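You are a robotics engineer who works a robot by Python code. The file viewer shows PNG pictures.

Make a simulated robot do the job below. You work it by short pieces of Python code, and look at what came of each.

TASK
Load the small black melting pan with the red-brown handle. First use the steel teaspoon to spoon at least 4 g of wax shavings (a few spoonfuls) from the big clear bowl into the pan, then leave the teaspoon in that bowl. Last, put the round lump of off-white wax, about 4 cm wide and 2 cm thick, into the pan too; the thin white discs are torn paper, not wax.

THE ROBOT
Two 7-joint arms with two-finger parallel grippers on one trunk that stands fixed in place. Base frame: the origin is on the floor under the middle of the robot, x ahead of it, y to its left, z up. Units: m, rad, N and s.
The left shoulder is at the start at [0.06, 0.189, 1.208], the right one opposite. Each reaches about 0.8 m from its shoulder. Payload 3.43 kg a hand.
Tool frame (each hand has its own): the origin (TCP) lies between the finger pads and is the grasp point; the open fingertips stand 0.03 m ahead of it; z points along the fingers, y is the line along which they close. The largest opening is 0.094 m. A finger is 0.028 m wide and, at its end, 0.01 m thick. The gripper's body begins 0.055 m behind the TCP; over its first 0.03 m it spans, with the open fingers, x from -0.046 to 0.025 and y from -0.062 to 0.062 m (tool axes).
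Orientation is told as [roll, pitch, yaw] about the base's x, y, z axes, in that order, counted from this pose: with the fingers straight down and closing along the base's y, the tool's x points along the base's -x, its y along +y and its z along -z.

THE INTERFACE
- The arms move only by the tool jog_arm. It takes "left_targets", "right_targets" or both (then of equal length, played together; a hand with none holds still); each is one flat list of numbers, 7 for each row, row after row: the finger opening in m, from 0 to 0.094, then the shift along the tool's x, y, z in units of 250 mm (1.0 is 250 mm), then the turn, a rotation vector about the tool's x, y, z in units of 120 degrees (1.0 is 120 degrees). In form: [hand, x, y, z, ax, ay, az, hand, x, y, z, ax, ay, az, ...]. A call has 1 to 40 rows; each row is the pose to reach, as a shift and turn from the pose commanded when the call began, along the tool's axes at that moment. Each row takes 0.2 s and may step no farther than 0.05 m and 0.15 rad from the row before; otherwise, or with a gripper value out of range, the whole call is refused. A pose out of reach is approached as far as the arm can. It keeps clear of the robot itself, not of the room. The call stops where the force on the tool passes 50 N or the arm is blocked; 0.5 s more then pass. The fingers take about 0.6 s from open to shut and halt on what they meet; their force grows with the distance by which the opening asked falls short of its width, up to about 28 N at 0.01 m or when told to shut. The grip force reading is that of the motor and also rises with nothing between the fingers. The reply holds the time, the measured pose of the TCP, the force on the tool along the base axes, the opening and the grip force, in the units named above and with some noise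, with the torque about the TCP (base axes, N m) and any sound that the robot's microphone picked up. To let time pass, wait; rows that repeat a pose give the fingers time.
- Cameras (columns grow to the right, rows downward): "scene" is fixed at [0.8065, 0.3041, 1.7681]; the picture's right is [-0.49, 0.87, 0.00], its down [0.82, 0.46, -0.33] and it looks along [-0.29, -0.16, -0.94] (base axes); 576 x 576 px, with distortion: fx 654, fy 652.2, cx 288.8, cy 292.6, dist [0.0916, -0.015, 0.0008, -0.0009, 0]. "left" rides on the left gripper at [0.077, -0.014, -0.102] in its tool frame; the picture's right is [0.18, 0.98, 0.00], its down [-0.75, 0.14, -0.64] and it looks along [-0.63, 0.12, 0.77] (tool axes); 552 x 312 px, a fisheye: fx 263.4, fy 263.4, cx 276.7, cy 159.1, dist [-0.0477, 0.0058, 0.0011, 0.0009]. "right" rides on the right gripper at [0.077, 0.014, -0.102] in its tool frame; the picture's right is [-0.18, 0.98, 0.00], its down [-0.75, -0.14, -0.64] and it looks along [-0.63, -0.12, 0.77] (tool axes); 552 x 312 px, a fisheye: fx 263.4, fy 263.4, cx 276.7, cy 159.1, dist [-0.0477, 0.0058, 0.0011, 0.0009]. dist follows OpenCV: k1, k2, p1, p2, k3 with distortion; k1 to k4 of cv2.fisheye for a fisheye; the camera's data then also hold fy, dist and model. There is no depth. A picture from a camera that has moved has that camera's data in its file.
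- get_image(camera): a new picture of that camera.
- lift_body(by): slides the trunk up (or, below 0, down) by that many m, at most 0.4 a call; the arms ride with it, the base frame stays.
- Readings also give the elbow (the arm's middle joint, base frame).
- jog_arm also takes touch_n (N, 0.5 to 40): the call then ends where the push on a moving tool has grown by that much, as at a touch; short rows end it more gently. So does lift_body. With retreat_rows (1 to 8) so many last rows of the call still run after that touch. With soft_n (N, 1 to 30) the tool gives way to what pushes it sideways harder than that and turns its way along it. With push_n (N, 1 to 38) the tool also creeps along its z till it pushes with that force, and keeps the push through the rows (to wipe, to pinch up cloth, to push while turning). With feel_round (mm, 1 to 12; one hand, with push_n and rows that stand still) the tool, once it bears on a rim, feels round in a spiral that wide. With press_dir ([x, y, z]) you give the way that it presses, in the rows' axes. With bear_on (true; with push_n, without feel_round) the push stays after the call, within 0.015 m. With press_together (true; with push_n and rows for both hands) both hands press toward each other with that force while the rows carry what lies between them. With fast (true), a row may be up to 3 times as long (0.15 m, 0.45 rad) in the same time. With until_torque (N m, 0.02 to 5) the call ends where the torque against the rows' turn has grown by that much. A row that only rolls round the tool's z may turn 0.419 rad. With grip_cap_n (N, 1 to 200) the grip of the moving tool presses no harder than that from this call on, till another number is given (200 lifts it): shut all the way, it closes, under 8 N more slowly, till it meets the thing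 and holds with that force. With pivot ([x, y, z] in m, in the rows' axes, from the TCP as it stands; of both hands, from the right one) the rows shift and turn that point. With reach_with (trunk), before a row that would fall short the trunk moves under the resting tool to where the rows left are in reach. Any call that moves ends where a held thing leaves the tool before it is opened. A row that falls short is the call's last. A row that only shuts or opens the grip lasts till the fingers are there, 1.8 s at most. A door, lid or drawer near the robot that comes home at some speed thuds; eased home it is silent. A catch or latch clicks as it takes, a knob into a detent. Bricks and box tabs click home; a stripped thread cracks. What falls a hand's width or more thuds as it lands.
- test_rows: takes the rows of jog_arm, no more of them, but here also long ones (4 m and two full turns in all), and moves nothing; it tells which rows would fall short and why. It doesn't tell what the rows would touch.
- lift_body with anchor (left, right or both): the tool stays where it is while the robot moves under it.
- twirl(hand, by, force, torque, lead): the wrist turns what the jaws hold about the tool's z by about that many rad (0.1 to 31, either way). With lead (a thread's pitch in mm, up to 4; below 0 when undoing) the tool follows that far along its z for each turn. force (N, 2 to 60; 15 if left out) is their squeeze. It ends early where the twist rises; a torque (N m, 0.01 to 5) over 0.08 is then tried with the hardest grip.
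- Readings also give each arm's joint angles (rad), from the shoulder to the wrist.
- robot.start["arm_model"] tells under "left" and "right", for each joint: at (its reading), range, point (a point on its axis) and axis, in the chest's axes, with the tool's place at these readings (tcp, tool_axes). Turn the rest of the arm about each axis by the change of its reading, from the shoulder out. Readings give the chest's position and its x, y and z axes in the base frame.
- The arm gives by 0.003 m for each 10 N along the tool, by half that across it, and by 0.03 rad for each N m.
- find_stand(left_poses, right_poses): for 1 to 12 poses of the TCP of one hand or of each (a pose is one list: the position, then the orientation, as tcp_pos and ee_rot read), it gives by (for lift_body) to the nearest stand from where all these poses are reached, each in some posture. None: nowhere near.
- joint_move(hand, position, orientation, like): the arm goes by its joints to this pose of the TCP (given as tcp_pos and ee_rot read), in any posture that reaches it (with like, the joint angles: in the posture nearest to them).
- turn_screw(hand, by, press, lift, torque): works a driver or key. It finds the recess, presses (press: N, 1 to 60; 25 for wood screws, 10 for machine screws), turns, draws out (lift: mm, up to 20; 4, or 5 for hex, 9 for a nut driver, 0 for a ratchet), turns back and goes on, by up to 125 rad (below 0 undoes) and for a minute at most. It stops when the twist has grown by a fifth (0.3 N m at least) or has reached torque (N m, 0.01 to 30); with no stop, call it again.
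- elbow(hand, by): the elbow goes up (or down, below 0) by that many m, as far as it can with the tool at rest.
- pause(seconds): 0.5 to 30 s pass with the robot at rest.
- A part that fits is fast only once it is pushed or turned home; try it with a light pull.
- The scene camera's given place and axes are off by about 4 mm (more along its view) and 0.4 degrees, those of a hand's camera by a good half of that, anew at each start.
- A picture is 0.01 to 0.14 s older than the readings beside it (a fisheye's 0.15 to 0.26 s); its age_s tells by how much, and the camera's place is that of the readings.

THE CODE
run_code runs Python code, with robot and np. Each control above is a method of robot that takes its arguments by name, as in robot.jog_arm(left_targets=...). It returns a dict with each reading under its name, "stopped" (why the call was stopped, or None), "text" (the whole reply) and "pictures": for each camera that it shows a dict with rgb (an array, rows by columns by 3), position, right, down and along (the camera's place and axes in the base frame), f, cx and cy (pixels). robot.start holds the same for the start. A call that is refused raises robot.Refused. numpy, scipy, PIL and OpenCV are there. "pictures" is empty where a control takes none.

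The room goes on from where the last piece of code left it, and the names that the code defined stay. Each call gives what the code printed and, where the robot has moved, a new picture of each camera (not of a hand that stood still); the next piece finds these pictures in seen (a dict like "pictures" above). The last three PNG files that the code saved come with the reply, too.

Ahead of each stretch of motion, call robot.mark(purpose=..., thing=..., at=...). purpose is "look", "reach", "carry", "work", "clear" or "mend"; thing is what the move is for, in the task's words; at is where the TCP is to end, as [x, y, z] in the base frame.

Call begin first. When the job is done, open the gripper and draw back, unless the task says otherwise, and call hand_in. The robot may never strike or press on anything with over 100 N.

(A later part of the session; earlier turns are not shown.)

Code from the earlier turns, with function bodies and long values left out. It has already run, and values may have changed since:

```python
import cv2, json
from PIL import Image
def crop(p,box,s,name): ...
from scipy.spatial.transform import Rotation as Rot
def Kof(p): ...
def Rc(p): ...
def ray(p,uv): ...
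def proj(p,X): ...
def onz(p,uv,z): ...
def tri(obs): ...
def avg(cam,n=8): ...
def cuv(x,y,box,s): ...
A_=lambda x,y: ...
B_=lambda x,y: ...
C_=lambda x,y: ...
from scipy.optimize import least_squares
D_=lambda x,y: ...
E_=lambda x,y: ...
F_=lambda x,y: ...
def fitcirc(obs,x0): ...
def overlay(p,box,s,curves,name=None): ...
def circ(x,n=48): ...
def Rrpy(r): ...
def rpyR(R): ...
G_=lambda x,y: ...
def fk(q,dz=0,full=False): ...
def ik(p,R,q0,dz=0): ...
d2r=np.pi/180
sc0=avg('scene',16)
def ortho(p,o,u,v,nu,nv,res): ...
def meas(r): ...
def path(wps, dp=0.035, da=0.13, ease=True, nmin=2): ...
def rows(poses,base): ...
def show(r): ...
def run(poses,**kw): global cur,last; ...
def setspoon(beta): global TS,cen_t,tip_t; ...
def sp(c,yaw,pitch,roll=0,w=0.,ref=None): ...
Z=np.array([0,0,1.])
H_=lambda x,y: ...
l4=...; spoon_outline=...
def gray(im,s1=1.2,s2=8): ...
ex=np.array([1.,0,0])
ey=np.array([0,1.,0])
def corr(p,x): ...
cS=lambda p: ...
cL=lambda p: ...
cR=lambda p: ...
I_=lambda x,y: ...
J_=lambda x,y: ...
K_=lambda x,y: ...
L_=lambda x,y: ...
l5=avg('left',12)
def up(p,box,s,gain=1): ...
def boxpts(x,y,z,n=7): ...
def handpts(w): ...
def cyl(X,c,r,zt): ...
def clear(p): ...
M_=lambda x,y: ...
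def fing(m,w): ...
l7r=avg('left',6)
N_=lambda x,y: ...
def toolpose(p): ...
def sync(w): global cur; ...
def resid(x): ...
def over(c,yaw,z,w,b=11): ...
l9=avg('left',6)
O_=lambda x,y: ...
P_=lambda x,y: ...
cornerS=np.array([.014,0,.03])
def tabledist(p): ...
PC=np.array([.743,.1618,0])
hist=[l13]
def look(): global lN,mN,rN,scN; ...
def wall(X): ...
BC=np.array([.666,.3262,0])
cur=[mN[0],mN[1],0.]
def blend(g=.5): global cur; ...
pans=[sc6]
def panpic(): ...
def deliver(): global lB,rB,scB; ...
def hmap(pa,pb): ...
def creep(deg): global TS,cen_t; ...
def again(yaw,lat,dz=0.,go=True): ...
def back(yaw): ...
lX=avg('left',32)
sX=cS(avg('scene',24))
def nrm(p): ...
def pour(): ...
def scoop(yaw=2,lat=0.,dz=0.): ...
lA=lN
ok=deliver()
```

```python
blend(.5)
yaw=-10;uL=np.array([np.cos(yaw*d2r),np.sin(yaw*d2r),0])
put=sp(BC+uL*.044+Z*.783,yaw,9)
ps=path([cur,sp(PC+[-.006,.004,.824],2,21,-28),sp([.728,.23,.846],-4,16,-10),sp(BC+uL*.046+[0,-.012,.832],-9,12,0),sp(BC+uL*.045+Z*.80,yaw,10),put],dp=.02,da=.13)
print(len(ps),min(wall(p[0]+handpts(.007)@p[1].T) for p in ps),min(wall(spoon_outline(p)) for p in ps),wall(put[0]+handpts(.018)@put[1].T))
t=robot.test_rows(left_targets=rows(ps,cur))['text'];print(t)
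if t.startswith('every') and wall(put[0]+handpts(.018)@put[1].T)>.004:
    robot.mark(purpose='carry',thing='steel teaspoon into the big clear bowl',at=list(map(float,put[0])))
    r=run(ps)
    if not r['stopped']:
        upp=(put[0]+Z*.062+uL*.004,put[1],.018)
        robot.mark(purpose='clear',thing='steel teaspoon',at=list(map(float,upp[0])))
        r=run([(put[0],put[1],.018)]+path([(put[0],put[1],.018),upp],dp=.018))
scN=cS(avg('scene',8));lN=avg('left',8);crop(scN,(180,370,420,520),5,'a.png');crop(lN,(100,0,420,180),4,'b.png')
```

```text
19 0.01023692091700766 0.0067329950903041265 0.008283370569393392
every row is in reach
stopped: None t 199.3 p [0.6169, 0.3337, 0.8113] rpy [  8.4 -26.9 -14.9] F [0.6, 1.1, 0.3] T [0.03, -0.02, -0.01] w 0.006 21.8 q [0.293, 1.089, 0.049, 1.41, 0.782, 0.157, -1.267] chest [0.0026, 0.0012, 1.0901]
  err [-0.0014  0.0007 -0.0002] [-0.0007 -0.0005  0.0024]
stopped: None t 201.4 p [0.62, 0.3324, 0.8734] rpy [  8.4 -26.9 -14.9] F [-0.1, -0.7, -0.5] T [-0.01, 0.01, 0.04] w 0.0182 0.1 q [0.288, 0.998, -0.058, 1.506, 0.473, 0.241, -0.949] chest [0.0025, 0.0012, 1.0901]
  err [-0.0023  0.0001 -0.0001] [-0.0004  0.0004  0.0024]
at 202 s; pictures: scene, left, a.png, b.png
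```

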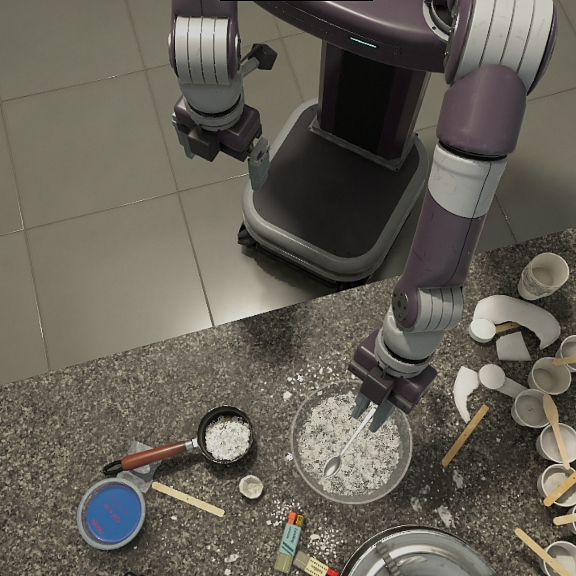

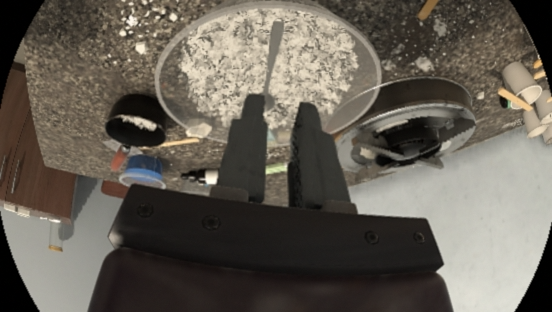

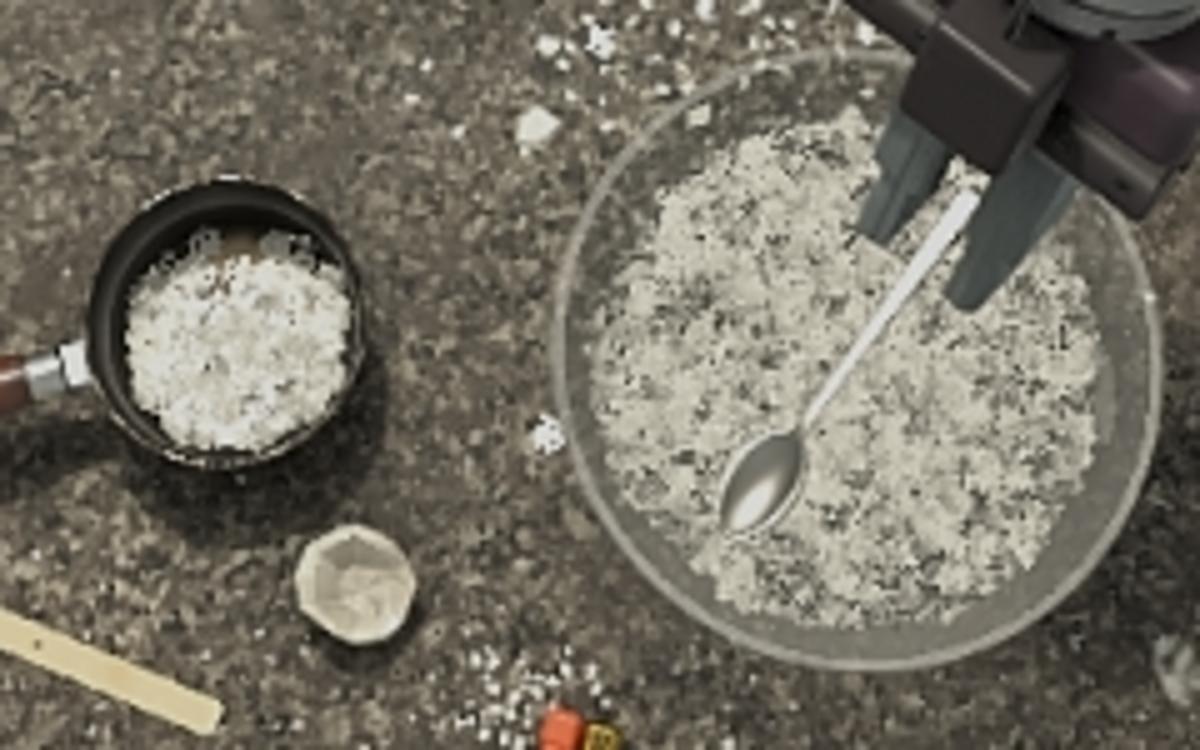

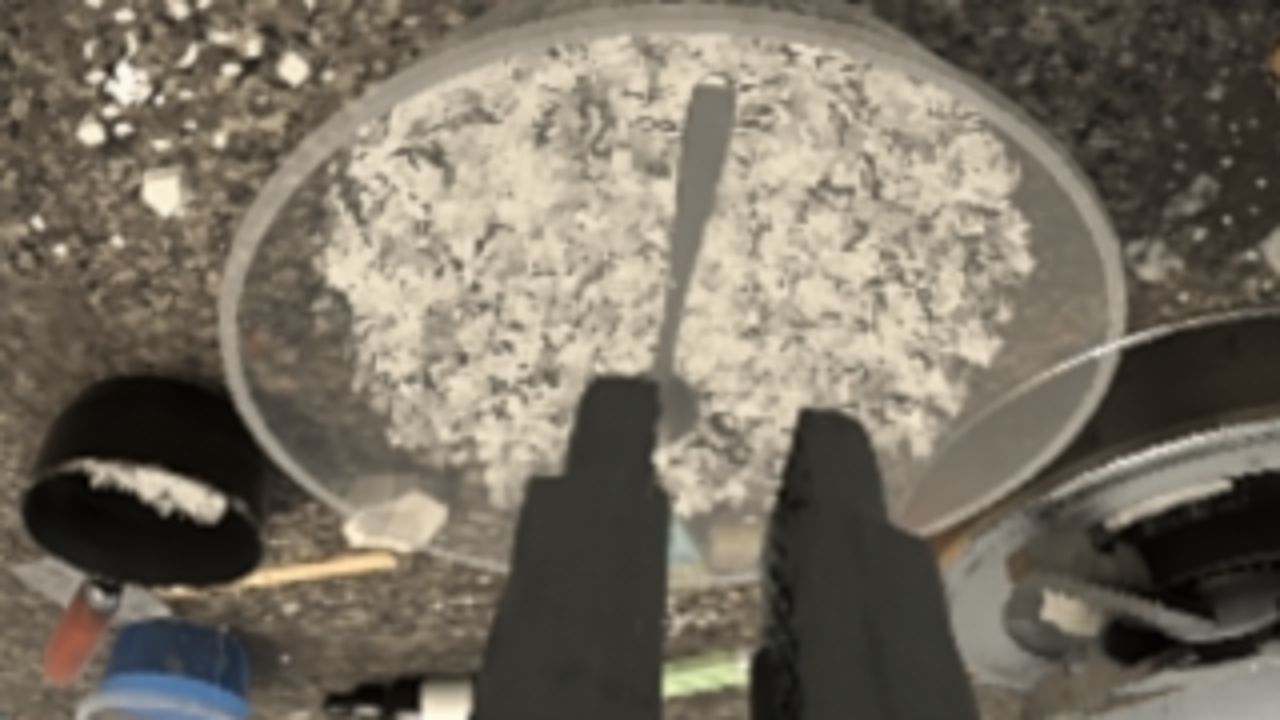

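```python
Q_=lambda x,y:cuv(x,y,(60,70),7)
print(tri([(scN,F_(355,584)),(cL(l7r),Q_(155,730))]),tri([(scN,F_(355,584)),(cL(lN),cuv(396,521,(100,0),4))]))
X=onz(scN,[F_(*q) for q in [(296,580),(305,548),(335,527),(365,524),(402,545),(416,585),(400,628),(362,646),(322,628)]],.767);LC=X.mean(0);print(LC,np.linalg.norm(X-LC,axis=1))
X=onz(scN,[F_(*q) for q in [(87,330),(130,215),(225,177),(320,215),(368,320),(325,425),(225,468),(125,425)]],.788);print(X.mean(0),np.linalg.norm(X-X.mean(0),axis=1))
LC=np.array([.7878,.2296,.75]);PC=np.array([.7428,.1618,0])
cs=[circ([LC[0],LC[1],.767,.018],24),circ([LC[0],LC[1],.75,.018],24),circ([PC[0],PC[1],.788,.042])]
Image.fromarray(np.hstack([overlay(cL(l7r),(60,140,130,205),8,cs),overlay(cL(l9),(15,85,85,150),8,cs),overlay(cL(l4),(130,150,200,215),8,cs)])).save('a.png')
def handpts2(w):
    h=w/2
    return np.r_[boxpts((-.025,.025),(-.062,.062),(-.12,-.055),13),boxpts((-.046,-.02),(-.017,.017),(-.11,-.055)),boxpts((.068,.108),(-.033,.003),(-.138,-.092)),boxpts((-.04,.04),(-.04,.04),(-.24,-.12)),
      boxpts((-.014,.014),(h,h+.011),(0,.03),9),boxpts((-.014,.014),(-h-.011,-h),(0,.03),9),boxpts((-.015,.015),(h,h+.017),(-.055,.004),13),boxpts((-.015,.015),(-h-.017,-h),(-.055,.004),13)]
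def clear2(p):
    X=p[0]+handpts2(p[2])@p[1].T
    return np.array([cyl(X,BC,.087,.8115),cyl(X,PC,.0425,.789),X[:,2].min()-.75])
sh=np.array([.0605,.189])
for tilt in(42,46,50,54):
    for yw in(0,-8,-14,-20,-26):
        R=Rrpy([0,-tilt*d2r,yw*d2r]);p=LC-R@[.004,0,.019];p[2]=.7515-(R@cornerS)[2]
        wr=p-R[:,2]*.205
        print(tilt,yw,clear2((p,R,.048)),clear2((p,R,.036))[:2],'wrist',np.linalg.norm(wr[:2]-sh).round(3),wr[2].round(3))
```

```text
(array([0.7869, 0.2299, 0.7623]), [array([ 0.4, -0.2]), array([-0.3, -0.7])]) (array([0.7875, 0.2297, 0.7633]), [array([0., 0.]), array([-0., -0.])])
[0.7862 0.2295 0.767 ] [0.0172 0.0171 0.0156 0.0152 0.016  0.0174 0.0187 0.0184 0.0163]
[0.743  0.1622 0.788 ] [0.0401 0.0422 0.0415 0.0403 0.0412 0.0417 0.0412 0.0403]
42 0 [0.     0.     0.0015] [0. 0.] wrist 0.582 0.936
42 -8 [0.     0.     0.0015] [0. 0.] wrist 0.585 0.936
42 -14 [0.     0.     0.0015] [0. 0.] wrist 0.59 0.936
42 -20 [0.     0.     0.0015] [0.     0.0016] wrist 0.596 0.936
42 -26 [0.     0.     0.0015] [0.     0.0032] wrist 0.604 0.936
46 0 [0.     0.     0.0015] [0. 0.] wrist 0.57 0.925
46 -8 [0.     0.     0.0015] [0. 0.] wrist 0.574 0.925
46 -14 [0.     0.     0.0015] [0. 0.] wrist 0.579 0.925
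46 -20 [0.     0.     0.0015] [0.     0.0016] wrist 0.586 0.925
46 -26 [0.     0.     0.0015] [0.     0.0032] wrist 0.595 0.925
50 0 [0.     0.     0.0015] [0. 0.] wrist 0.56 0.913
50 -8 [0.     0.     0.0015] [0. 0.] wrist 0.564 0.913
50 -14 [0.     0.     0.0015] [0. 0.] wrist 0.569 0.913
50 -20 [0.     0.     0.0015] [0.     0.0016] wrist 0.577 0.913
50 -26 [0.     0.     0.0015] [0.     0.0032] wrist 0.587 0.913
54 0 [ 0.      0.     -0.0028] [0. 0.] wrist 0.55 0.901
54 -8 [ 0.      0.     -0.0028] [0. 0.] wrist 0.554 0.901
54 -14 [ 0.      0.     -0.0028] [0. 0.] wrist 0.56 0.901
54 -20 [ 0.      0.     -0.0028] [0.     0.0016] wrist 0.568 0.901
54 -26 [ 0.      0.     -0.0028] [0.     0.0032] wrist 0.579 0.901
at 202 s; pictures: a.png
```

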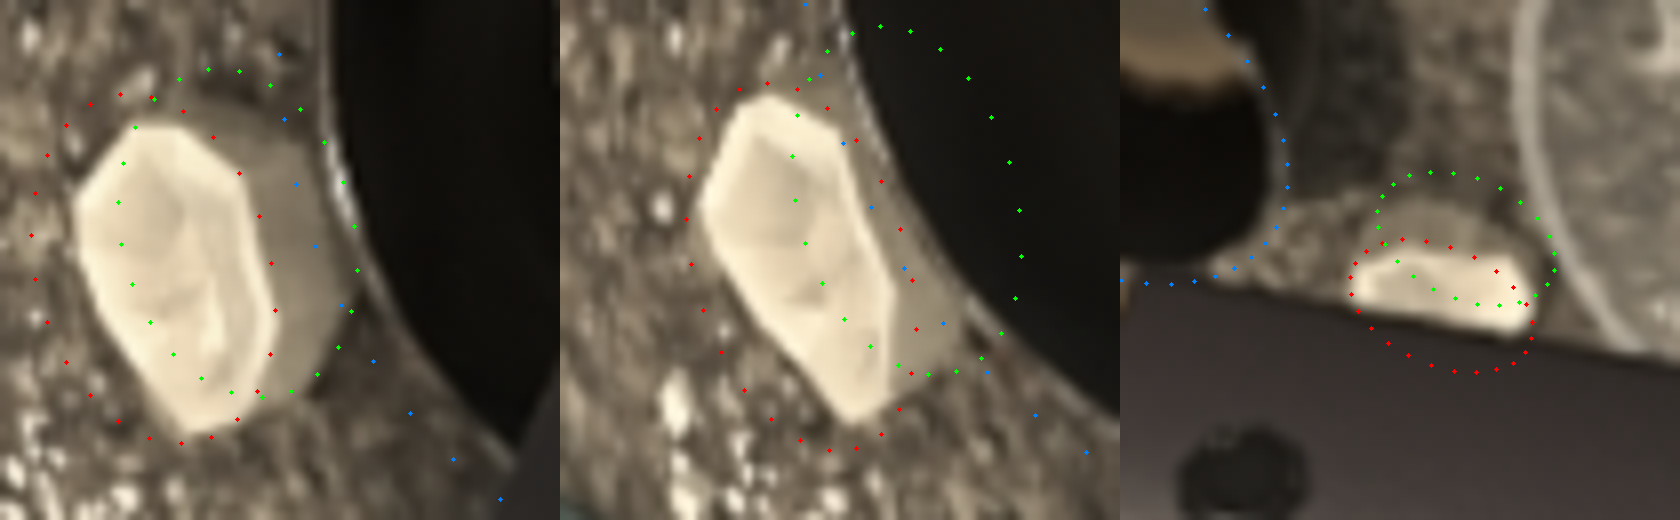

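```python
p=avg('left',8);tp=toolpose(p);o=tp[1].T@(p['position']-tp[0])
for q in[(131,185),(428,219)]:
    d=tp[1].T@ray(p,q);a=o+d*(-.055-o[2])/d[2];print('rail front',a)
for q in[(108,236),(115,249),(443,263),(437,272)]:
    d=tp[1].T@ray(p,q);print('rail back',o+d*(a[0]-o[0])/d[0])
def boxedges(x,y,z,n=8):
    out=[]
    for i in range(3):
        for a in(0,1):
            for b in(0,1):
                for t in np.linspace(0,1,n):
                    r=[x,y,z];q=[0,0,0];q[i]=r[i][0]+t*(r[i][1]-r[i][0]);q[(i+1)%3]=r[(i+1)%3][a];q[(i+2)%3]=r[(i+2)%3][b];out.append(q)
    return np.array(out)
def hb(m,w): 
    h=w/2
    return [m[0]+b@m[1].T for b in(boxedges((-.02,.02),(-.052,.052),(-.075,-.055)),boxedges((-.046,-.02),(-.016,.016),(-.092,-.058),5),boxedges((-.025,.025),(-.05,.05),(-.11,-.075)),np.r_[boxedges((-.014,.014),(h,h+.015),(-.055,.003),5),boxedges((-.014,.014),(-h-.015,-h),(-.055,.003),5)])]
mA=toolpose(hist[-1]);mB=toolpose(lX)
Image.fromarray(np.hstack([overlay(pans[-1],(215,270,325,400),7,hb(mA,.006)),overlay(sX,(360,330,490,460),7,hb(mB,.006))])).save('a.png')
```

```text
rail front [ 0.0207 -0.0469 -0.055 ]
rail front [ 0.0209  0.051  -0.055 ]
rail back [ 0.0209 -0.0467 -0.0736]
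rail back [ 0.0209 -0.0434 -0.0767]
rail back [ 0.0209  0.0502 -0.0735]
rail back [ 0.0209  0.046  -0.0764]
at 202 s; pictures: a.png
```

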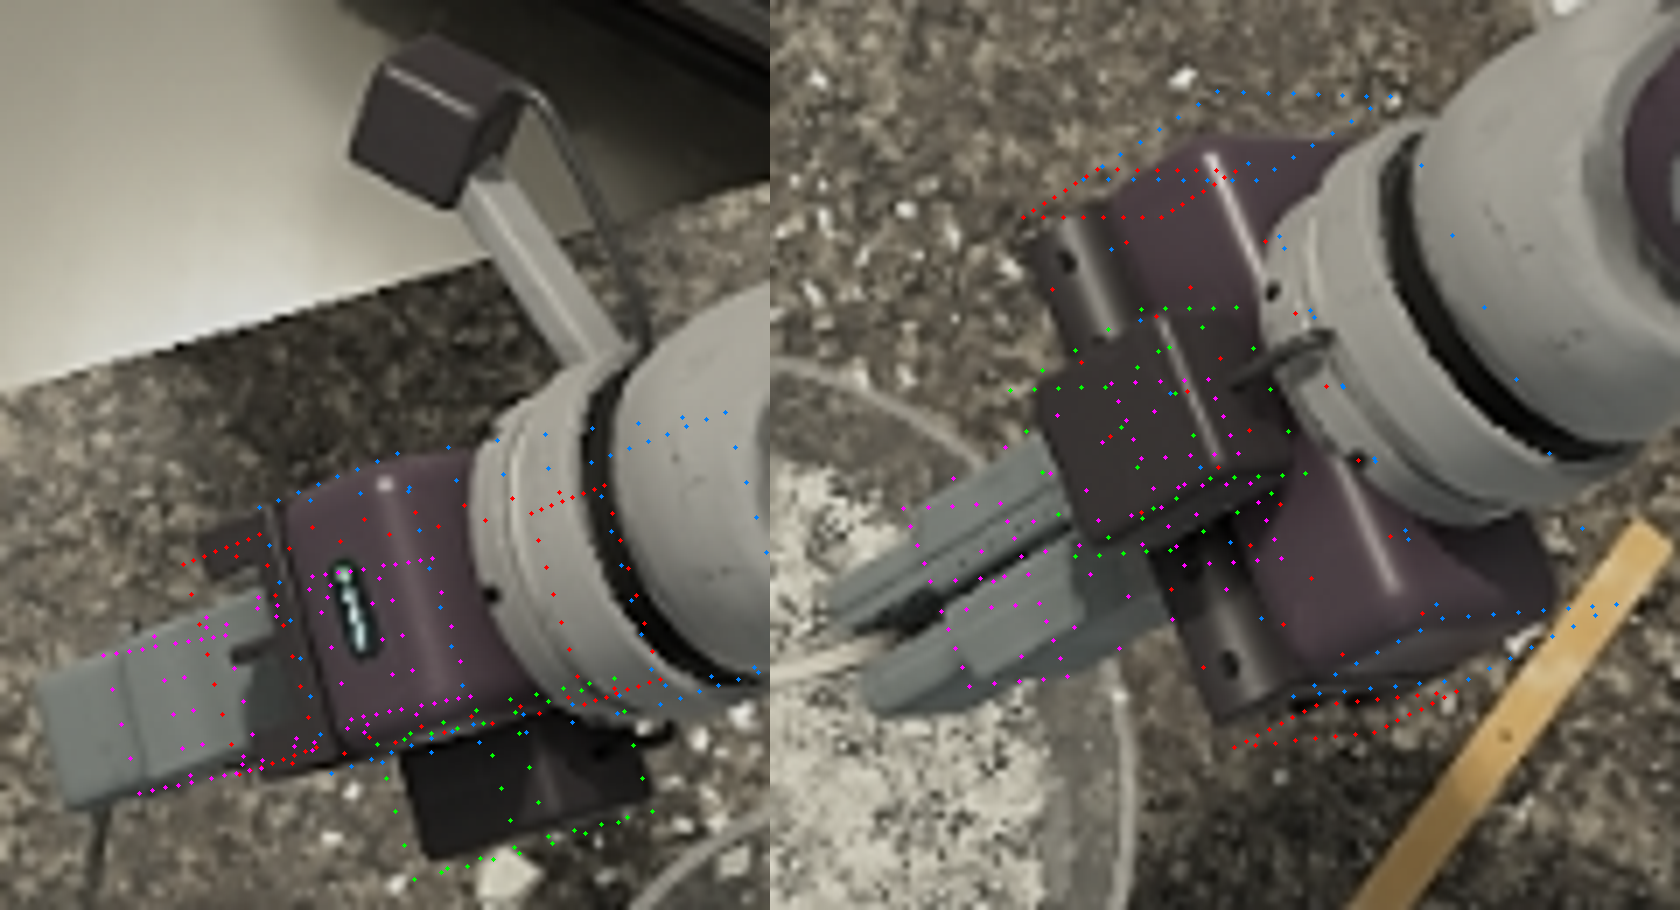

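```python
from scipy.optimize import differential_evolution
def surf(x,y,z,d=.004):
    g=np.array(np.meshgrid(*[np.linspace(a,b,max(2,int(abs(b-a)/d)+1)) for a,b in(x,y,z)])).reshape(3,-1).T
    m=np.zeros(len(g),bool)
    for i,(a,b) in enumerate((x,y,z)): m|=np.isclose(g[:,i],a)|np.isclose(g[:,i],b)
    return g[m]
BODY=np.r_[surf((-.021,.021),(-.049,.049),(-.074,-.055)),surf((-.025,.025),(-.048,.048),(-.106,-.074),.006),surf((-.046,-.02),(-.016,.016),(-.091,-.059)),surf((.066,.104),(-.033,.003),(-.134,-.092),.006),surf((.03,.08),(-.02,.006),(-.135,-.115),.008),surf((-.034,.034),(-.034,.034),(-.2,-.106),.012)]
FING=np.r_[surf((-.014,.014),(0,.0105),(.003,.03),.003),surf((-.0145,.0145),(0,.0155),(-.055,.003),.003)]
def hp(w): return np.r_[BODY,FING+[0,w/2,0],FING*[1,-1,1]-[0,w/2,0]]
def scyl(X,c,r,zt):
    dr=np.hypot(X[:,0]-c[0],X[:,1]-c[1])-r;dz=X[:,2]-zt
    return np.where((dr>0)|(dz>0),np.hypot(np.maximum(dr,0),np.maximum(dz,0)),np.maximum(dr,dz)).min()
def clear3(p):
    X=p[0]+hp(p[2])@p[1].T
    return np.array([scyl(X,BC,np.interp(X[:,2],[.75,.766,.784,.803,.807],[.052,.066,.076,.082,.0865]),.8112),scyl(X,PC,.0418,.7885),X[:,2].min()-.75])
LC=np.array([.7868,.2296,.764]);PC=np.array([.743,.162,0]);H44=hp(.044)
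def gpose(x):
    R=Rrpy([0,-x[0]*d2r,x[1]*d2r])@Rot.from_euler('z',x[2]*d2r).as_matrix();return LC-R@[x[3],0,x[4]],R
def info(x):
    p,R=gpose(x);c=clear3((p,R,.044));wr=p-R[:,2]*.205;y=R[:,1];yh=np.array([y[0],y[1],0]);yh/=np.linalg.norm(yh)
    ct=np.array([R.T@(LC+s*yh*.0172-p) for s in(1,-1)]);mg=min((.014-np.abs(ct[:,0])).min(),(.03-ct[:,2]).min())
    return c,np.linalg.norm(wr[:2]-sh),mg,np.arcsin(y[2])/d2r,wr[2]
def cost(x):
    c,wd,mg,ti,_=info(x)
    return -min(c[0],c[1])+3*max(0,.0015-c[2])+3*max(0,wd-WD)+3*max(0,.006-mg)+.002*max(0,abs(ti)-14)
for WD in(.58,.588):
  for lo,hi in((-50,50),(130,230)):
    s=differential_evolution(cost,[(35,62),(-35,25),(lo,hi),(-.01,.01),(.005,.026)],seed=1,maxiter=45,popsize=12,tol=1e-5);print(WD,s.x,round(s.fun,4),info(s.x))
```

```text
0.58 [46.787  24.7326 -6.4063  0.007   0.023 ] 0.0014 (array([ 0.0038, -0.0014,  0.0015]), np.float64(0.5799512089571466), np.float64(0.006000001164481829), np.float64(-4.6644593021192895), np.float64(0.9251780953199116))
0.58 [ 44.4054  18.9922 173.4301  -0.007    0.023 ] 0.0017 (array([-0.0017, -0.0017,  0.0016]), np.float64(0.5799685818961342), np.float64(0.005999998506974821), np.float64(4.592016965390532), np.float64(0.9317876680968116))
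0.588 [43.8283 24.9994 -6.5847  0.0071  0.0229] -0.0002 (array([0.0045, 0.0002, 0.0015]), np.float64(0.5879840237830727), np.float64(0.006000013891559302), np.float64(-4.554646646151433), np.float64(0.9332452463750129))
0.588 [ 43.8111  24.9842 173.3895  -0.0071   0.0229] -0.0002 (array([0.0045, 0.0002, 0.0015]), np.float64(0.5879977653882035), np.float64(0.006000025747798097), np.float64(4.571072380951347), np.float64(0.933299752250646))
at 202 s; pictures: none, as the robot has not moved
```

```python
LC=np.array([.7868,.2296,.7645])
def gpose(x):
    R=Rrpy([0,-x[0]*d2r,x[1]*d2r])@Rot.from_euler('z',x[2]*d2r).as_matrix();return LC-R@[x[3],0,x[4]],R
def cost(x):
    c,wd,mg,ti,_=info(x);c2=clear3(gpose(x)+(.034,))
    return -min(c[0],c[1],c2[0],c2[1])+3*max(0,.0015-c[2])+3*max(0,wd-WD)+3*max(0,.0055-mg)+.002*max(0,abs(ti)-14)
for WD in(.586,.591):
  for lo,hi,y0,y1 in((-40,40,15,60),(140,220,15,60),(140,220,-45,-5)):
    s=differential_evolution(cost,[(35,62),(y0,y1),(lo,hi),(-.01,.01),(.012,.026)],seed=1,maxiter=40,popsize=10,tol=1e-5);print(WD,s.x,round(s.fun,4),info(s.x))
    p_,R_=gpose(s.x);print('   ',robot.find_stand(left_poses=[list(map(float,p_))+list(map(float,rpyR(R_)))])['text'])
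```

```text
0.586 [44.8622 25.7369 -8.6403  0.0072  0.0232] -0.001 (array([0.0054, 0.001 , 0.0015]), np.float64(0.5859655656032255), np.float64(0.005500005858219598), np.float64(-6.083227350781598), np.float64(0.9312863276195762))
    by: None
0.586 [ 44.972   25.6453 171.3158  -0.0072   0.0232] -0.0009 (array([0.0053, 0.001 , 0.0015]), np.float64(0.5855739730511849), np.float64(0.005467707759890509), np.float64(6.125820810599602), np.float64(0.9310036596765634))
    by: None
0.586 [ 40.9019  -5.0251 170.7871  -0.0073   0.023 ] 0.0033 (array([-0.0022, -0.0033,  0.0015]), np.float64(0.5856553709302474), np.float64(0.005500912402452398), np.float64(6.017377326748602), np.float64(0.9415758098661019))
    by: None
0.591 [43.2135 26.1595 -8.8751  0.0073  0.0232] -0.0022 (array([0.0061, 0.0022, 0.0015]), np.float64(0.5908109543630288), np.float64(0.005500006136642029), np.float64(-6.06398460619981), np.float64(0.9356916297950315))
    by: None
0.591 [ 43.1851  26.0235 171.0223  -0.0073   0.0232] -0.0021 (array([0.006 , 0.0022, 0.0015]), np.float64(0.5906904786849464), np.float64(0.005473554511181134), np.float64(6.1305477485437025), np.float64(0.9357847138485818))
    by: None
0.591 [ 39.2263  -5.1792 170.5027  -0.0074   0.0229] 0.0029 (array([-0.0004, -0.0029,  0.0015]), np.float64(0.5909698946757201), np.float64(0.005501028056668836), np.float64(5.989357756074157), np.float64(0.9456670539875323))
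    by: None
at 202 s; pictures: scene
```

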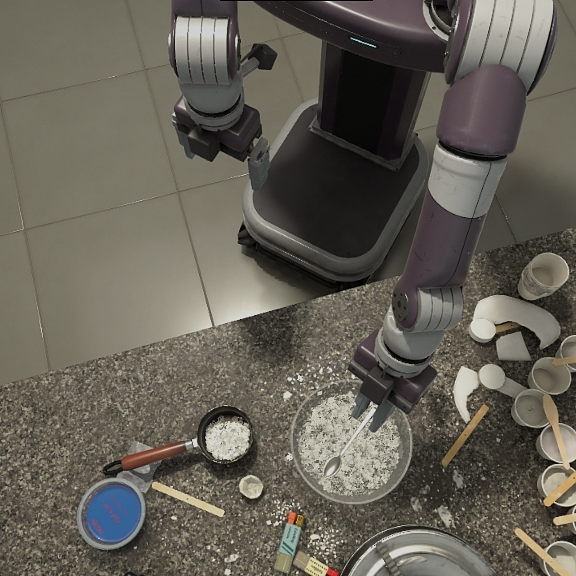

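```python
def fs(ps): return robot.find_stand(left_poses=[list(map(float,p[0]))+list(map(float,rpyR(p[1]))) for p in ps])['text']
for yw_ in(3,25):
    for tilt in(42,44,46,48,50,53,56,60):
        x=[tilt,yw_,0,.007,.023];print(yw_,tilt,np.round(info(x)[1],4),np.round(info(x)[4],3),info(x)[0],fs([gpose(x)]))
```

```text
3 42 0.5801 0.939 [ 0.0019 -0.0063  0.0046] by: None
3 44 0.5741 0.933 [-0.0003 -0.0066  0.0046] by: None
3 46 0.5683 0.928 [-0.0026 -0.007   0.0046] by: None
3 48 0.5627 0.922 [-0.0049 -0.008   0.0046] by: -0.2
3 50 0.5573 0.916 [-0.0073 -0.0089  0.0046] by: -0.1
3 53 0.5496 0.907 [-0.0109 -0.0093  0.0047] by: -0.2
3 56 0.5423 0.898 [-0.012  -0.0105 -0.0016] by: -0.2
3 60 0.5335 0.885 [-0.0151 -0.0113 -0.012 ] by: -0.2
25 42 0.5931 0.939 [ 0.0038 -0.0024  0.0046] by: None
25 44 0.5878 0.933 [ 0.0032 -0.0031  0.0046] by: None
25 46 0.5827 0.928 [ 0.0031 -0.0037  0.0046] by: None
25 48 0.5777 0.922 [ 0.0031 -0.0044  0.0046] by: None
25 50 0.5729 0.916 [ 0.0031 -0.0051  0.0046] by: None
25 53 0.5661 0.907 [ 0.0031 -0.0069  0.0047] by: None
25 56 0.5598 0.898 [ 0.0031 -0.0088 -0.0016] by: -0.2
25 60 0.5521 0.885 [ 0.0031 -0.01   -0.012 ] by: -0.2
at 202 s; pictures: scene
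```

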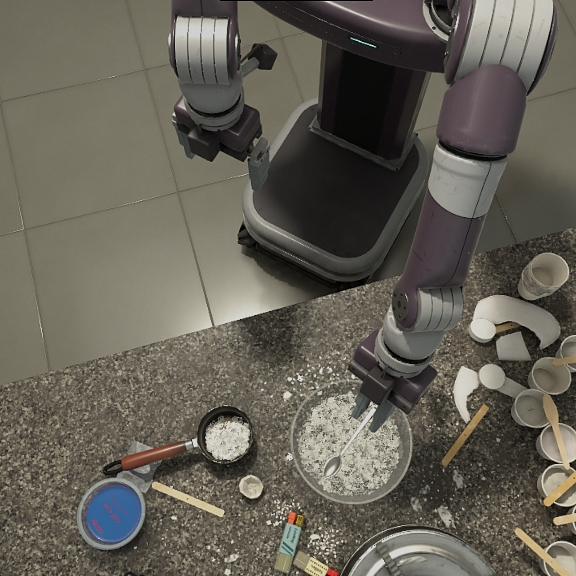

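```python
for q in([0.016,1.496,0.07,0.525,0.599,0.848,1.773],[0.133,1.33,0.527,0.464,1.049,0.705,-0.26]):
    pts=fk(np.array(q),0,True)[2];print(np.linalg.norm(pts[5]-pts[1]))
PC0=np.array([.743,.162,0]);WD=.576
def info(x):
    p,R=gpose(x);c=clear3((p,R,.046));wr=p-R[:,2]*.205;y=R[:,1];yh=np.array([y[0],y[1],0]);yh/=np.linalg.norm(yh)
    ct=np.array([R.T@(LC+s*yh*.0172-p) for s in(1,-1)]);mg=min((.014-np.abs(ct[:,0])).min(),(.03-ct[:,2]).min())
    return c,np.linalg.norm(wr[:2]-sh),mg,np.arcsin(y[2])/d2r,wr[2]
def cost(x):
    c,wd,mg,ti,_=info(x)
    return -min(c[0],c[1])+3*max(0,.0015-c[2])+3*max(0,wd-WD)+3*max(0,.0065-mg)+.002*max(0,abs(ti)-14)
for sft in((0,-.02),(-.011,-.017),(-.02,0),(0,-.03)):
    PC=PC0+[sft[0],sft[1],0]
    s=differential_evolution(cost,[(38,54),(-5,40),(-25,25),(-.01,.01),(.012,.026)],seed=1,maxiter=35,popsize=10,tol=1e-5);print(sft,s.x,round(s.fun,4),info(s.x))
PC=PC0
```

```text
0.5830977319481463
0.5552348514505088
(0, -0.02) [48.8946 25.4547 -5.3647  0.0065  0.0224] -0.0042 (array([0.0042, 0.0044, 0.0015]), np.float64(0.5759687893100999), np.float64(0.006614064067223471), np.float64(-4.039774923122287), np.float64(0.9188626068323292))
(-0.011, -0.017) [49.6778 26.5937  0.0071  0.0074  0.0235] -0.005 (array([0.005 , 0.005 , 0.0053]), np.float64(0.5759127271845041), np.float64(0.006523214836540309), np.float64(0.005444840835326149), np.float64(0.9180074015217173))
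(-0.02, 0) [48.565  25.1455 -5.1162  0.0061  0.0227] -0.0039 (array([0.0039, 0.0039, 0.0016]), np.float64(0.575967937954684), np.float64(0.0065336028630623155), np.float64(-3.833433686968786), np.float64(0.9197759442091749))
(0, -0.03) [43.3499  2.8958  6.3179  0.0066  0.0226] -0.0026 (array([0.0026, 0.0167, 0.0015]), np.float64(0.5759999981912816), np.float64(0.006500004021153166), np.float64(4.332248827331841), np.float64(0.934474959250388))
at 202 s; pictures: none, as the robot has not moved
```

```python
gsC=cS(sc0)
def refine(p,ctr=(.72,.22),half=.14):
    # fit this view's own small pose error on the table texture
    p=cL(p);o_=np.array([ctr[0]-half,ctr[1]-half,.7503]);n=int(2*half/.001);g0=gray(ortho(gsC,o_,ex,ey,n,n,.001));im=ortho(p,o_,ex,ey,n,n,.001);gv=gray(im);A=[];B=[]
    for y in range(25,n-25,10):
        for x in range(25,n-25,10):
            X=o_+[x*.001,y*.001,0]
            if X[0]+X[1]<.685 or im[y-16:y+16,x-16:x+16].sum(2).min()==0 or g0[y-18:y+18,x-18:x+18].std()>16 or np.hypot(*(X-BC)[:2])<.1 or np.hypot(*(X-PC)[:2])<.062: continue
            c=cv2.matchTemplate(g0[y-24:y+24,x-24:x+24],gv[y-16:y+16,x-16:x+16],cv2.TM_CCOEFF_NORMED);j,i=np.unravel_index(c.argmax(),c.shape)
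            if c.max()<.55 or i in(0,16) or j in(0,16): continue
            di=.5*(c[j,i-1]-c[j,i+1])/(c[j,i-1]-2*c[j,i]+c[j,i+1]);dj=.5*(c[j-1,i]-c[j+1,i])/(c[j-1,i]-2*c[j,i]+c[j+1,i])
            A.append(proj(p,X));B.append(X+np.array([i+di-8,j+dj-8,0])*.001)
    if len(A)<5: print('few',len(A));return p
    s=least_squares(lambda x:np.r_[((proj(corr(p,x),B)-A)/.4).ravel(),x[:3]/.0015,x[3:]/.006],np.zeros(6),loss='soft_l1');print(len(A),s.x);return corr(p,s.x)
V=[refine(p) for p in(l7r,l9,l4,l5,lN)]
cs=[circ([LC[0],LC[1],.765,.0172],24),circ([LC[0],LC[1],.7503,.015],24),circ([PC[0],PC[1],.787,.0415])]
ims=[]
for p in V+[scN]:
    c=proj(p,[.765,.195,.77]).astype(int);ims.append(overlay(p,(c[0]-60,c[1]-45,c[0]+60,c[1]+45),5,cs))
Image.fromarray(np.vstack([np.hstack(ims[:3]),np.hstack(ims[3:])])).save('a.png')
```

```text
21 [ 0.      0.0007 -0.0011 -0.0032 -0.0061  0.0138]
44 [ 0.0003  0.0007  0.0007  0.0008 -0.0024 -0.    ]
97 [ 0.0007 -0.0006 -0.0006 -0.0008  0.0007 -0.0021]
52 [ 0.0005 -0.0006 -0.0001 -0.0009 -0.0023 -0.0029]
84 [ 0.0004  0.0004  0.0002 -0.0012 -0.0004 -0.0021]
at 202 s; pictures: a.png
```

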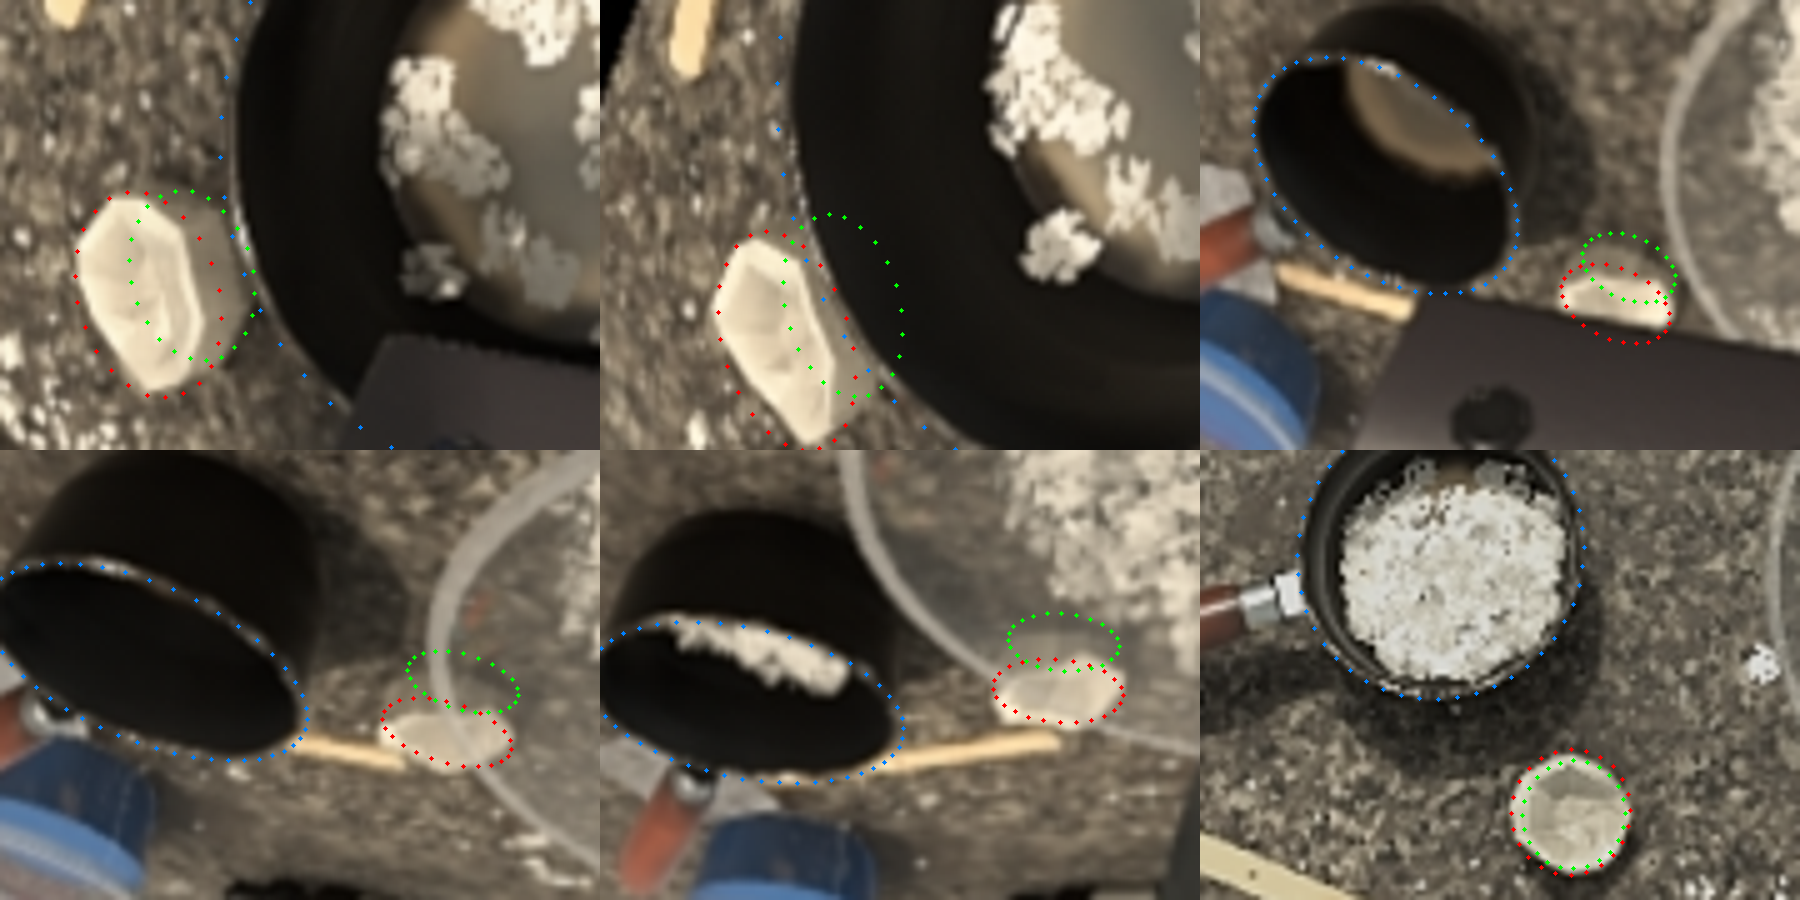

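```python
def clear3(p):
    X=p[0]+hp(p[2])@p[1].T
    return np.array([scyl(X,BC,np.interp(X[:,2],[.75,.766,.784,.803,.807],[.052,.066,.076,.082,.0862]),.811),scyl(X,PC,.0413,.787),X[:,2].min()-.75])
LC=np.array([.7868,.2296,.7655])
def info(x):
    p,R=gpose(x);c=np.minimum(clear3((p,R,.044)),clear3((p,R,.034)));wr=p-R[:,2]*.205;y=R[:,1];yh=np.array([y[0],y[1],0]);yh/=np.linalg.norm(yh)
    ct=np.array([R.T@(LC+s*yh*.0172-p) for s in(1,-1)]);mg=min((.014-np.abs(ct[:,0])).min(),(.03-ct[:,2]).min())
    return c,np.linalg.norm(wr[:2]-sh),mg,np.arcsin(y[2])/d2r,wr[2]
def cost(x):
    c,wd,mg,ti,_=info(x)
    return -min(c[0]-.001,c[1])+3*max(0,.002-c[2])+3*max(0,wd-WD)+3*max(0,.0058-mg)+.002*max(0,abs(ti)-7)
sol={}
for WD in(.578,.583,.587):
    s=differential_evolution(cost,[(38,54),(10,40),(-25,25),(-.01,.01),(.012,.026)],seed=1,maxiter=45,popsize=10,tol=1e-5);sol[WD]=s.x;print(WD,s.x,info(s.x))
pgL,RgL=gpose(sol[.583])
robot.mark(purpose='reach',thing='round lump of off-white wax',at=list(map(float,pgL)))
r=robot.lift_body(by=-.15,anchor='left');last=r;print(r['text'])
sync(.018)
for WD in sol:
    g=gpose(sol[WD]);print(WD,robot.test_rows(left_targets=rows(path([cur,(g[0]+Z*.05-[.02,0,0],g[1],.044),(g[0],g[1],.044)]),cur))['text'])
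```

```text
0.578 [48.7705 26.8833 -8.1122  0.0068  0.0229] (array([0.0063, 0.0005, 0.002 ]), np.float64(0.5779904627187453), np.float64(0.005798820112000468), np.float64(-6.092071697986277), np.float64(0.9207700268105214))
0.583 [44.6811 22.8755 -8.8772  0.0069  0.0229] (array([0.0028, 0.0018, 0.002 ]), np.float64(0.5830247775521308), np.float64(0.005772585009141656), np.float64(-6.229428375815347), np.float64(0.93234516697332))
0.587 [45.8546 28.2451 -8.6694  0.0069  0.0229] (array([0.0082, 0.0027, 0.002 ]), np.float64(0.5868805747079288), np.float64(0.005786675427248195), np.float64(-6.209376605128761), np.float64(0.9291197824240885))
time_s: 204.6
left_tcp_pos: [0.6199, 0.3338, 0.8751]
left_ee_rot: [0.147, -0.47, -0.26]
left_force: [-0.2, -0.5, -0.4]
left_ft_torque: [-0.02, -0.02, -0.01]
left_grip_width: 0.0182
left_grip_force: 0.0
left_joint angles: [0.29, 0.778, -0.164, 1.489, 0.206, 0.567, -0.663]
left_elbow: [0.2804, 0.256, 1.164]
right_tcp_pos: [0.4372, 0.0032, 0.8379]
right_ee_rot: [-0.003, 0.003, 0.003]
right_force: [-0.4, -0.5, -0.8]
right_ft_torque: [0.02, 0.0, -0.02]
right_grip_width: 0.094
right_grip_force: 0.1
right_joint angles: [-0.471, 0.23, 0.646, 1.309, -0.002, 0.956, 0.471]
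right_elbow: [0.2213, -0.1066, 1.1707]
trunk travel left (down, up): [-0.512, 0.478]
chest position: [0.0007, 0.0019, 0.9416]
chest axes: [[1.0, 0.0, -0.0019], [0.0, 1.0, -0.0009], [0.0019, 0.0009, 1.0]]
0.578 every row is in reach
0.583 every row is in reach
0.587 every row is in reach
at 205 s; pictures: scene, right
```

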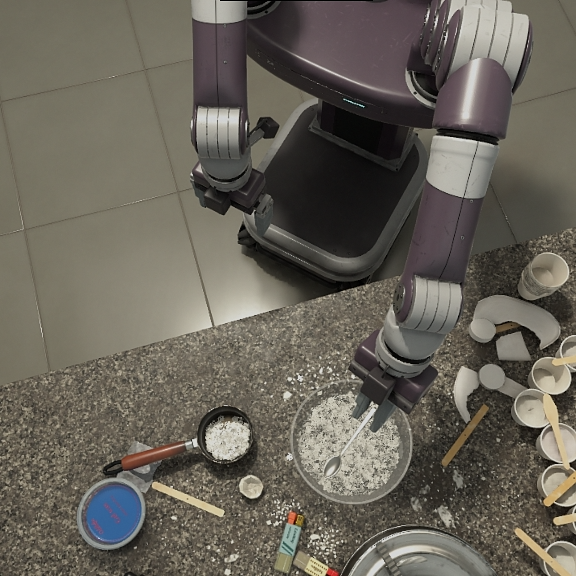

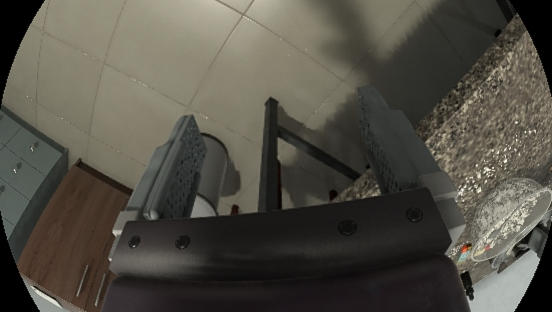

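```python
xg=np.array([45.3,26.3,-8.5,.0069,.0229]);print(info(xg));pgL,RgL=gpose(xg)
pre=(pgL+Z*.022-[.003,.001,0],RgL,.046)
ps=path([cur,(np.array([.69,.27,.866]),Rrpy([0,-36*d2r,6*d2r]),.04),(pgL+Z*.055-[.016,.0,0],RgL,.046),pre],dp=.022,da=.11)
for p in ps: print(p[0],clear3(p))
t=robot.test_rows(left_targets=rows(ps+[(pgL,RgL,.046)],cur))['text'];print(t)
if t.startswith('every') and np.min([clear3(p) for p in ps])>.009:
    r=run(ps);lN=avg('left',10);scN=cS(avg('scene',8));mN=toolpose(lN);print(mN[0]-cur[0])
    cs=[circ([LC[0],LC[1],.7655,.0172],24),fing(mN,.046),circ([PC[0],PC[1],.787,.0413],96),fing((pgL,RgL),.046)]
    overlay(cL(lN),(170,10,390,180),5,cs,'a.png');overlay(scN,(190,410,310,520),8,cs,'b.png')
```

```text
(array([0.0063, 0.0022, 0.0021]), np.float64(0.5856045773469748), np.float64(0.005821834864911668), np.float64(-6.030787724246412), np.float64(0.9306542972622887))
[0.6273 0.3252 0.8748] [0.0285 0.1434 0.0895]
[0.6384 0.3144 0.8739] [0.0278 0.1288 0.0888]
[0.6531 0.3006 0.8723] [0.0266 0.1106 0.0876]
[0.6682 0.2874 0.87  ] [0.025  0.0934 0.086 ]
[0.6837 0.2748 0.8672] [0.0232 0.0743 0.0842]
[0.699  0.2633 0.8642] [0.0206 0.0585 0.0816]
[0.7146 0.2515 0.8609] [0.017  0.0473 0.078 ]
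[0.73   0.2405 0.8568] [0.0126 0.0406 0.0736]
[0.7442 0.2315 0.8515] [0.0132 0.0362 0.0678]
[0.7563 0.2262 0.8446] [0.0207 0.0332 0.0604]
[0.7663 0.2248 0.8307] [0.0187 0.0281 0.0463]
[0.7711 0.2245 0.816 ] [0.0183 0.0202 0.0315]
[0.7731 0.2244 0.8085] [0.0179 0.0156 0.024 ]
every row is in reach
stopped: None t 208.3 p [0.7714, 0.2251, 0.8065] rpy [ -8.3 -44.6  38.1] F [0.6, 0.2, -0.5] T [-0.03, 0.01, 0.01] w 0.0466 0.1 q [-0.049, 1.346, -0.199, 0.763, -0.648, 0.609, 1.075] chest [0.0012, 0.0015, 0.9416]
  err [-0.0017  0.0007 -0.002 ] [ 0.0015  0.0019 -0.0011]
[ 0.0011 -0.0005 -0.0013]
at 209 s; pictures: scene, left, a.png, b.png
```

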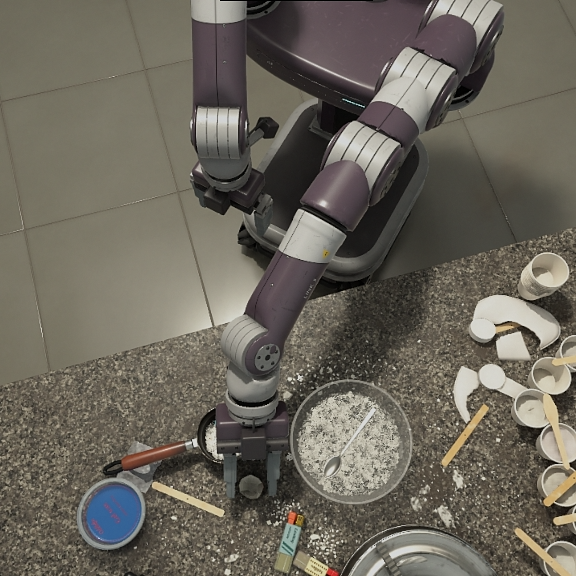

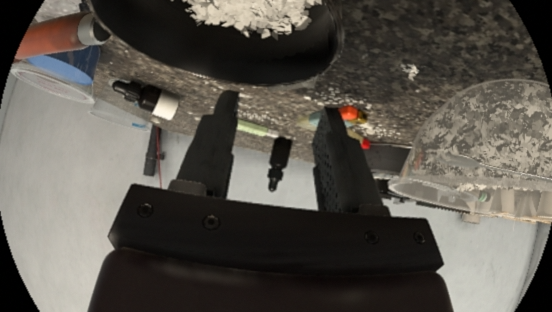

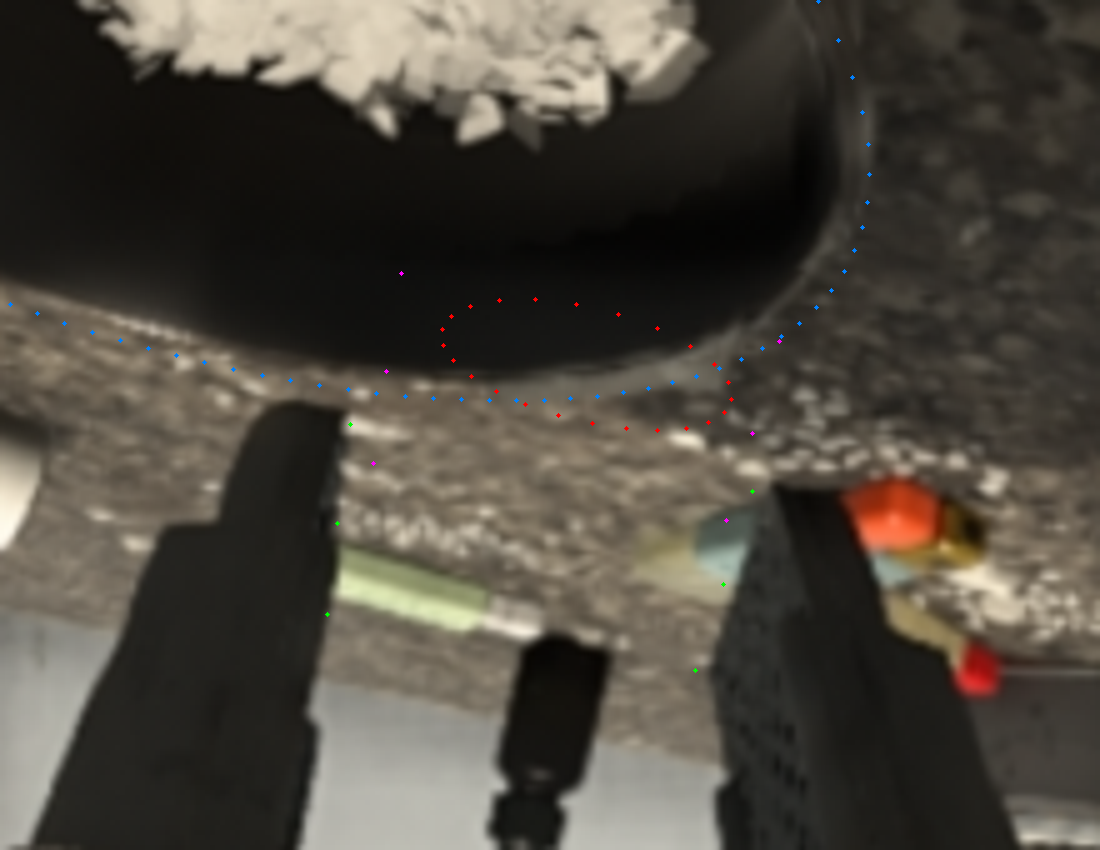

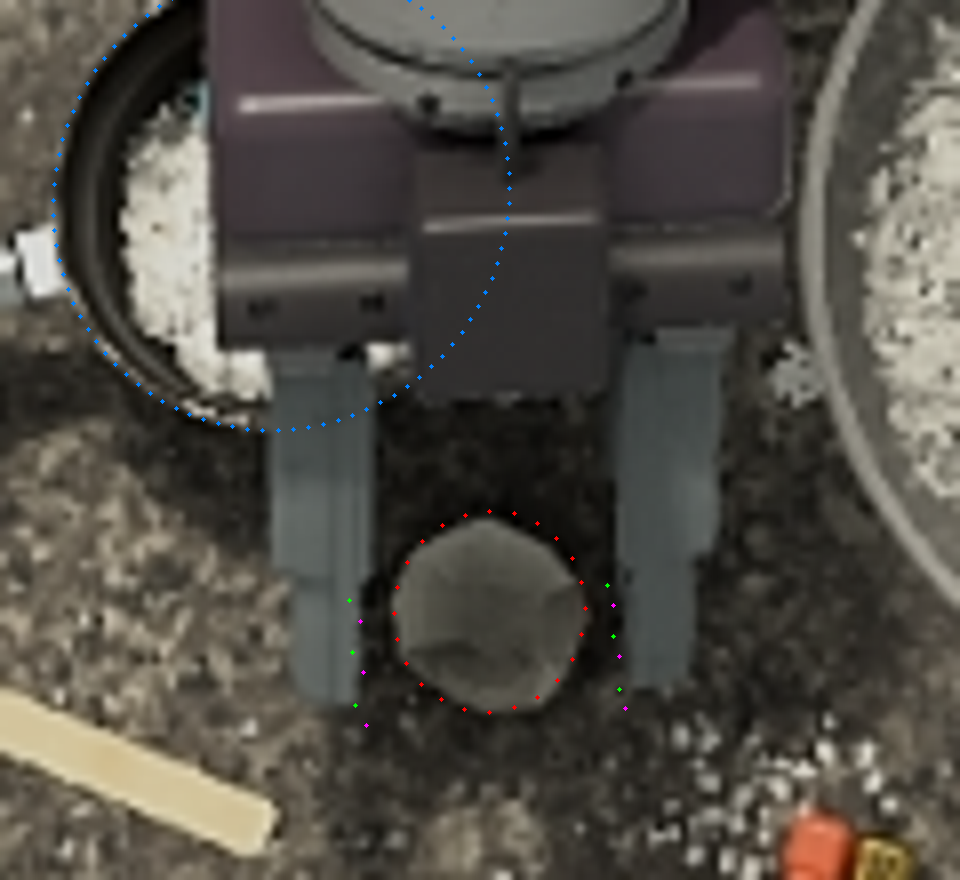

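```python
cur=[cur[0]+[.0003,0,-.0015],cur[1],.046]
tgt=(pgL-RgL[:,1]*.0006,RgL,.046)
ps=path([cur,(tgt[0]+Z*.012,RgL,.046),tgt],dp=.004)
r=run(ps,touch_n=2.5)
lN=avg('left',10);scN=cS(avg('scene',8));mN=toolpose(lN);print(mN[0]-pgL)
cs=[circ([LC[0],LC[1],.7655,.0172],24),fing(mN,.046),circ([PC[0],PC[1],.787,.0413],96)]
q=dict(cL(lN));q['rgb']=np.clip(255*(q['rgb']/255.)**.6,0,255).astype(np.uint8)
overlay(q,(170,10,390,180),5,cs,'a.png');overlay(scN,(190,410,310,520),8,cs,'b.png')
```

```text
stopped: None t 210.5 p [0.7753, 0.2254, 0.7864] rpy [ -8.4 -44.6  38. ] F [1.0, 0.2, 0.5] T [0.0, -0.02, 0.02] w 0.0466 0.1 q [-0.047, 1.398, -0.192, 0.717, -0.66, 0.597, 1.087] chest [0.0012, 0.0015, 0.9416]
  err [-0.0011  0.0005 -0.0001] [ 0.0009  0.0015 -0.0028]
[-0.0005 -0.0007 -0.0008]
at 211 s; pictures: scene, left, a.png, b.png
```

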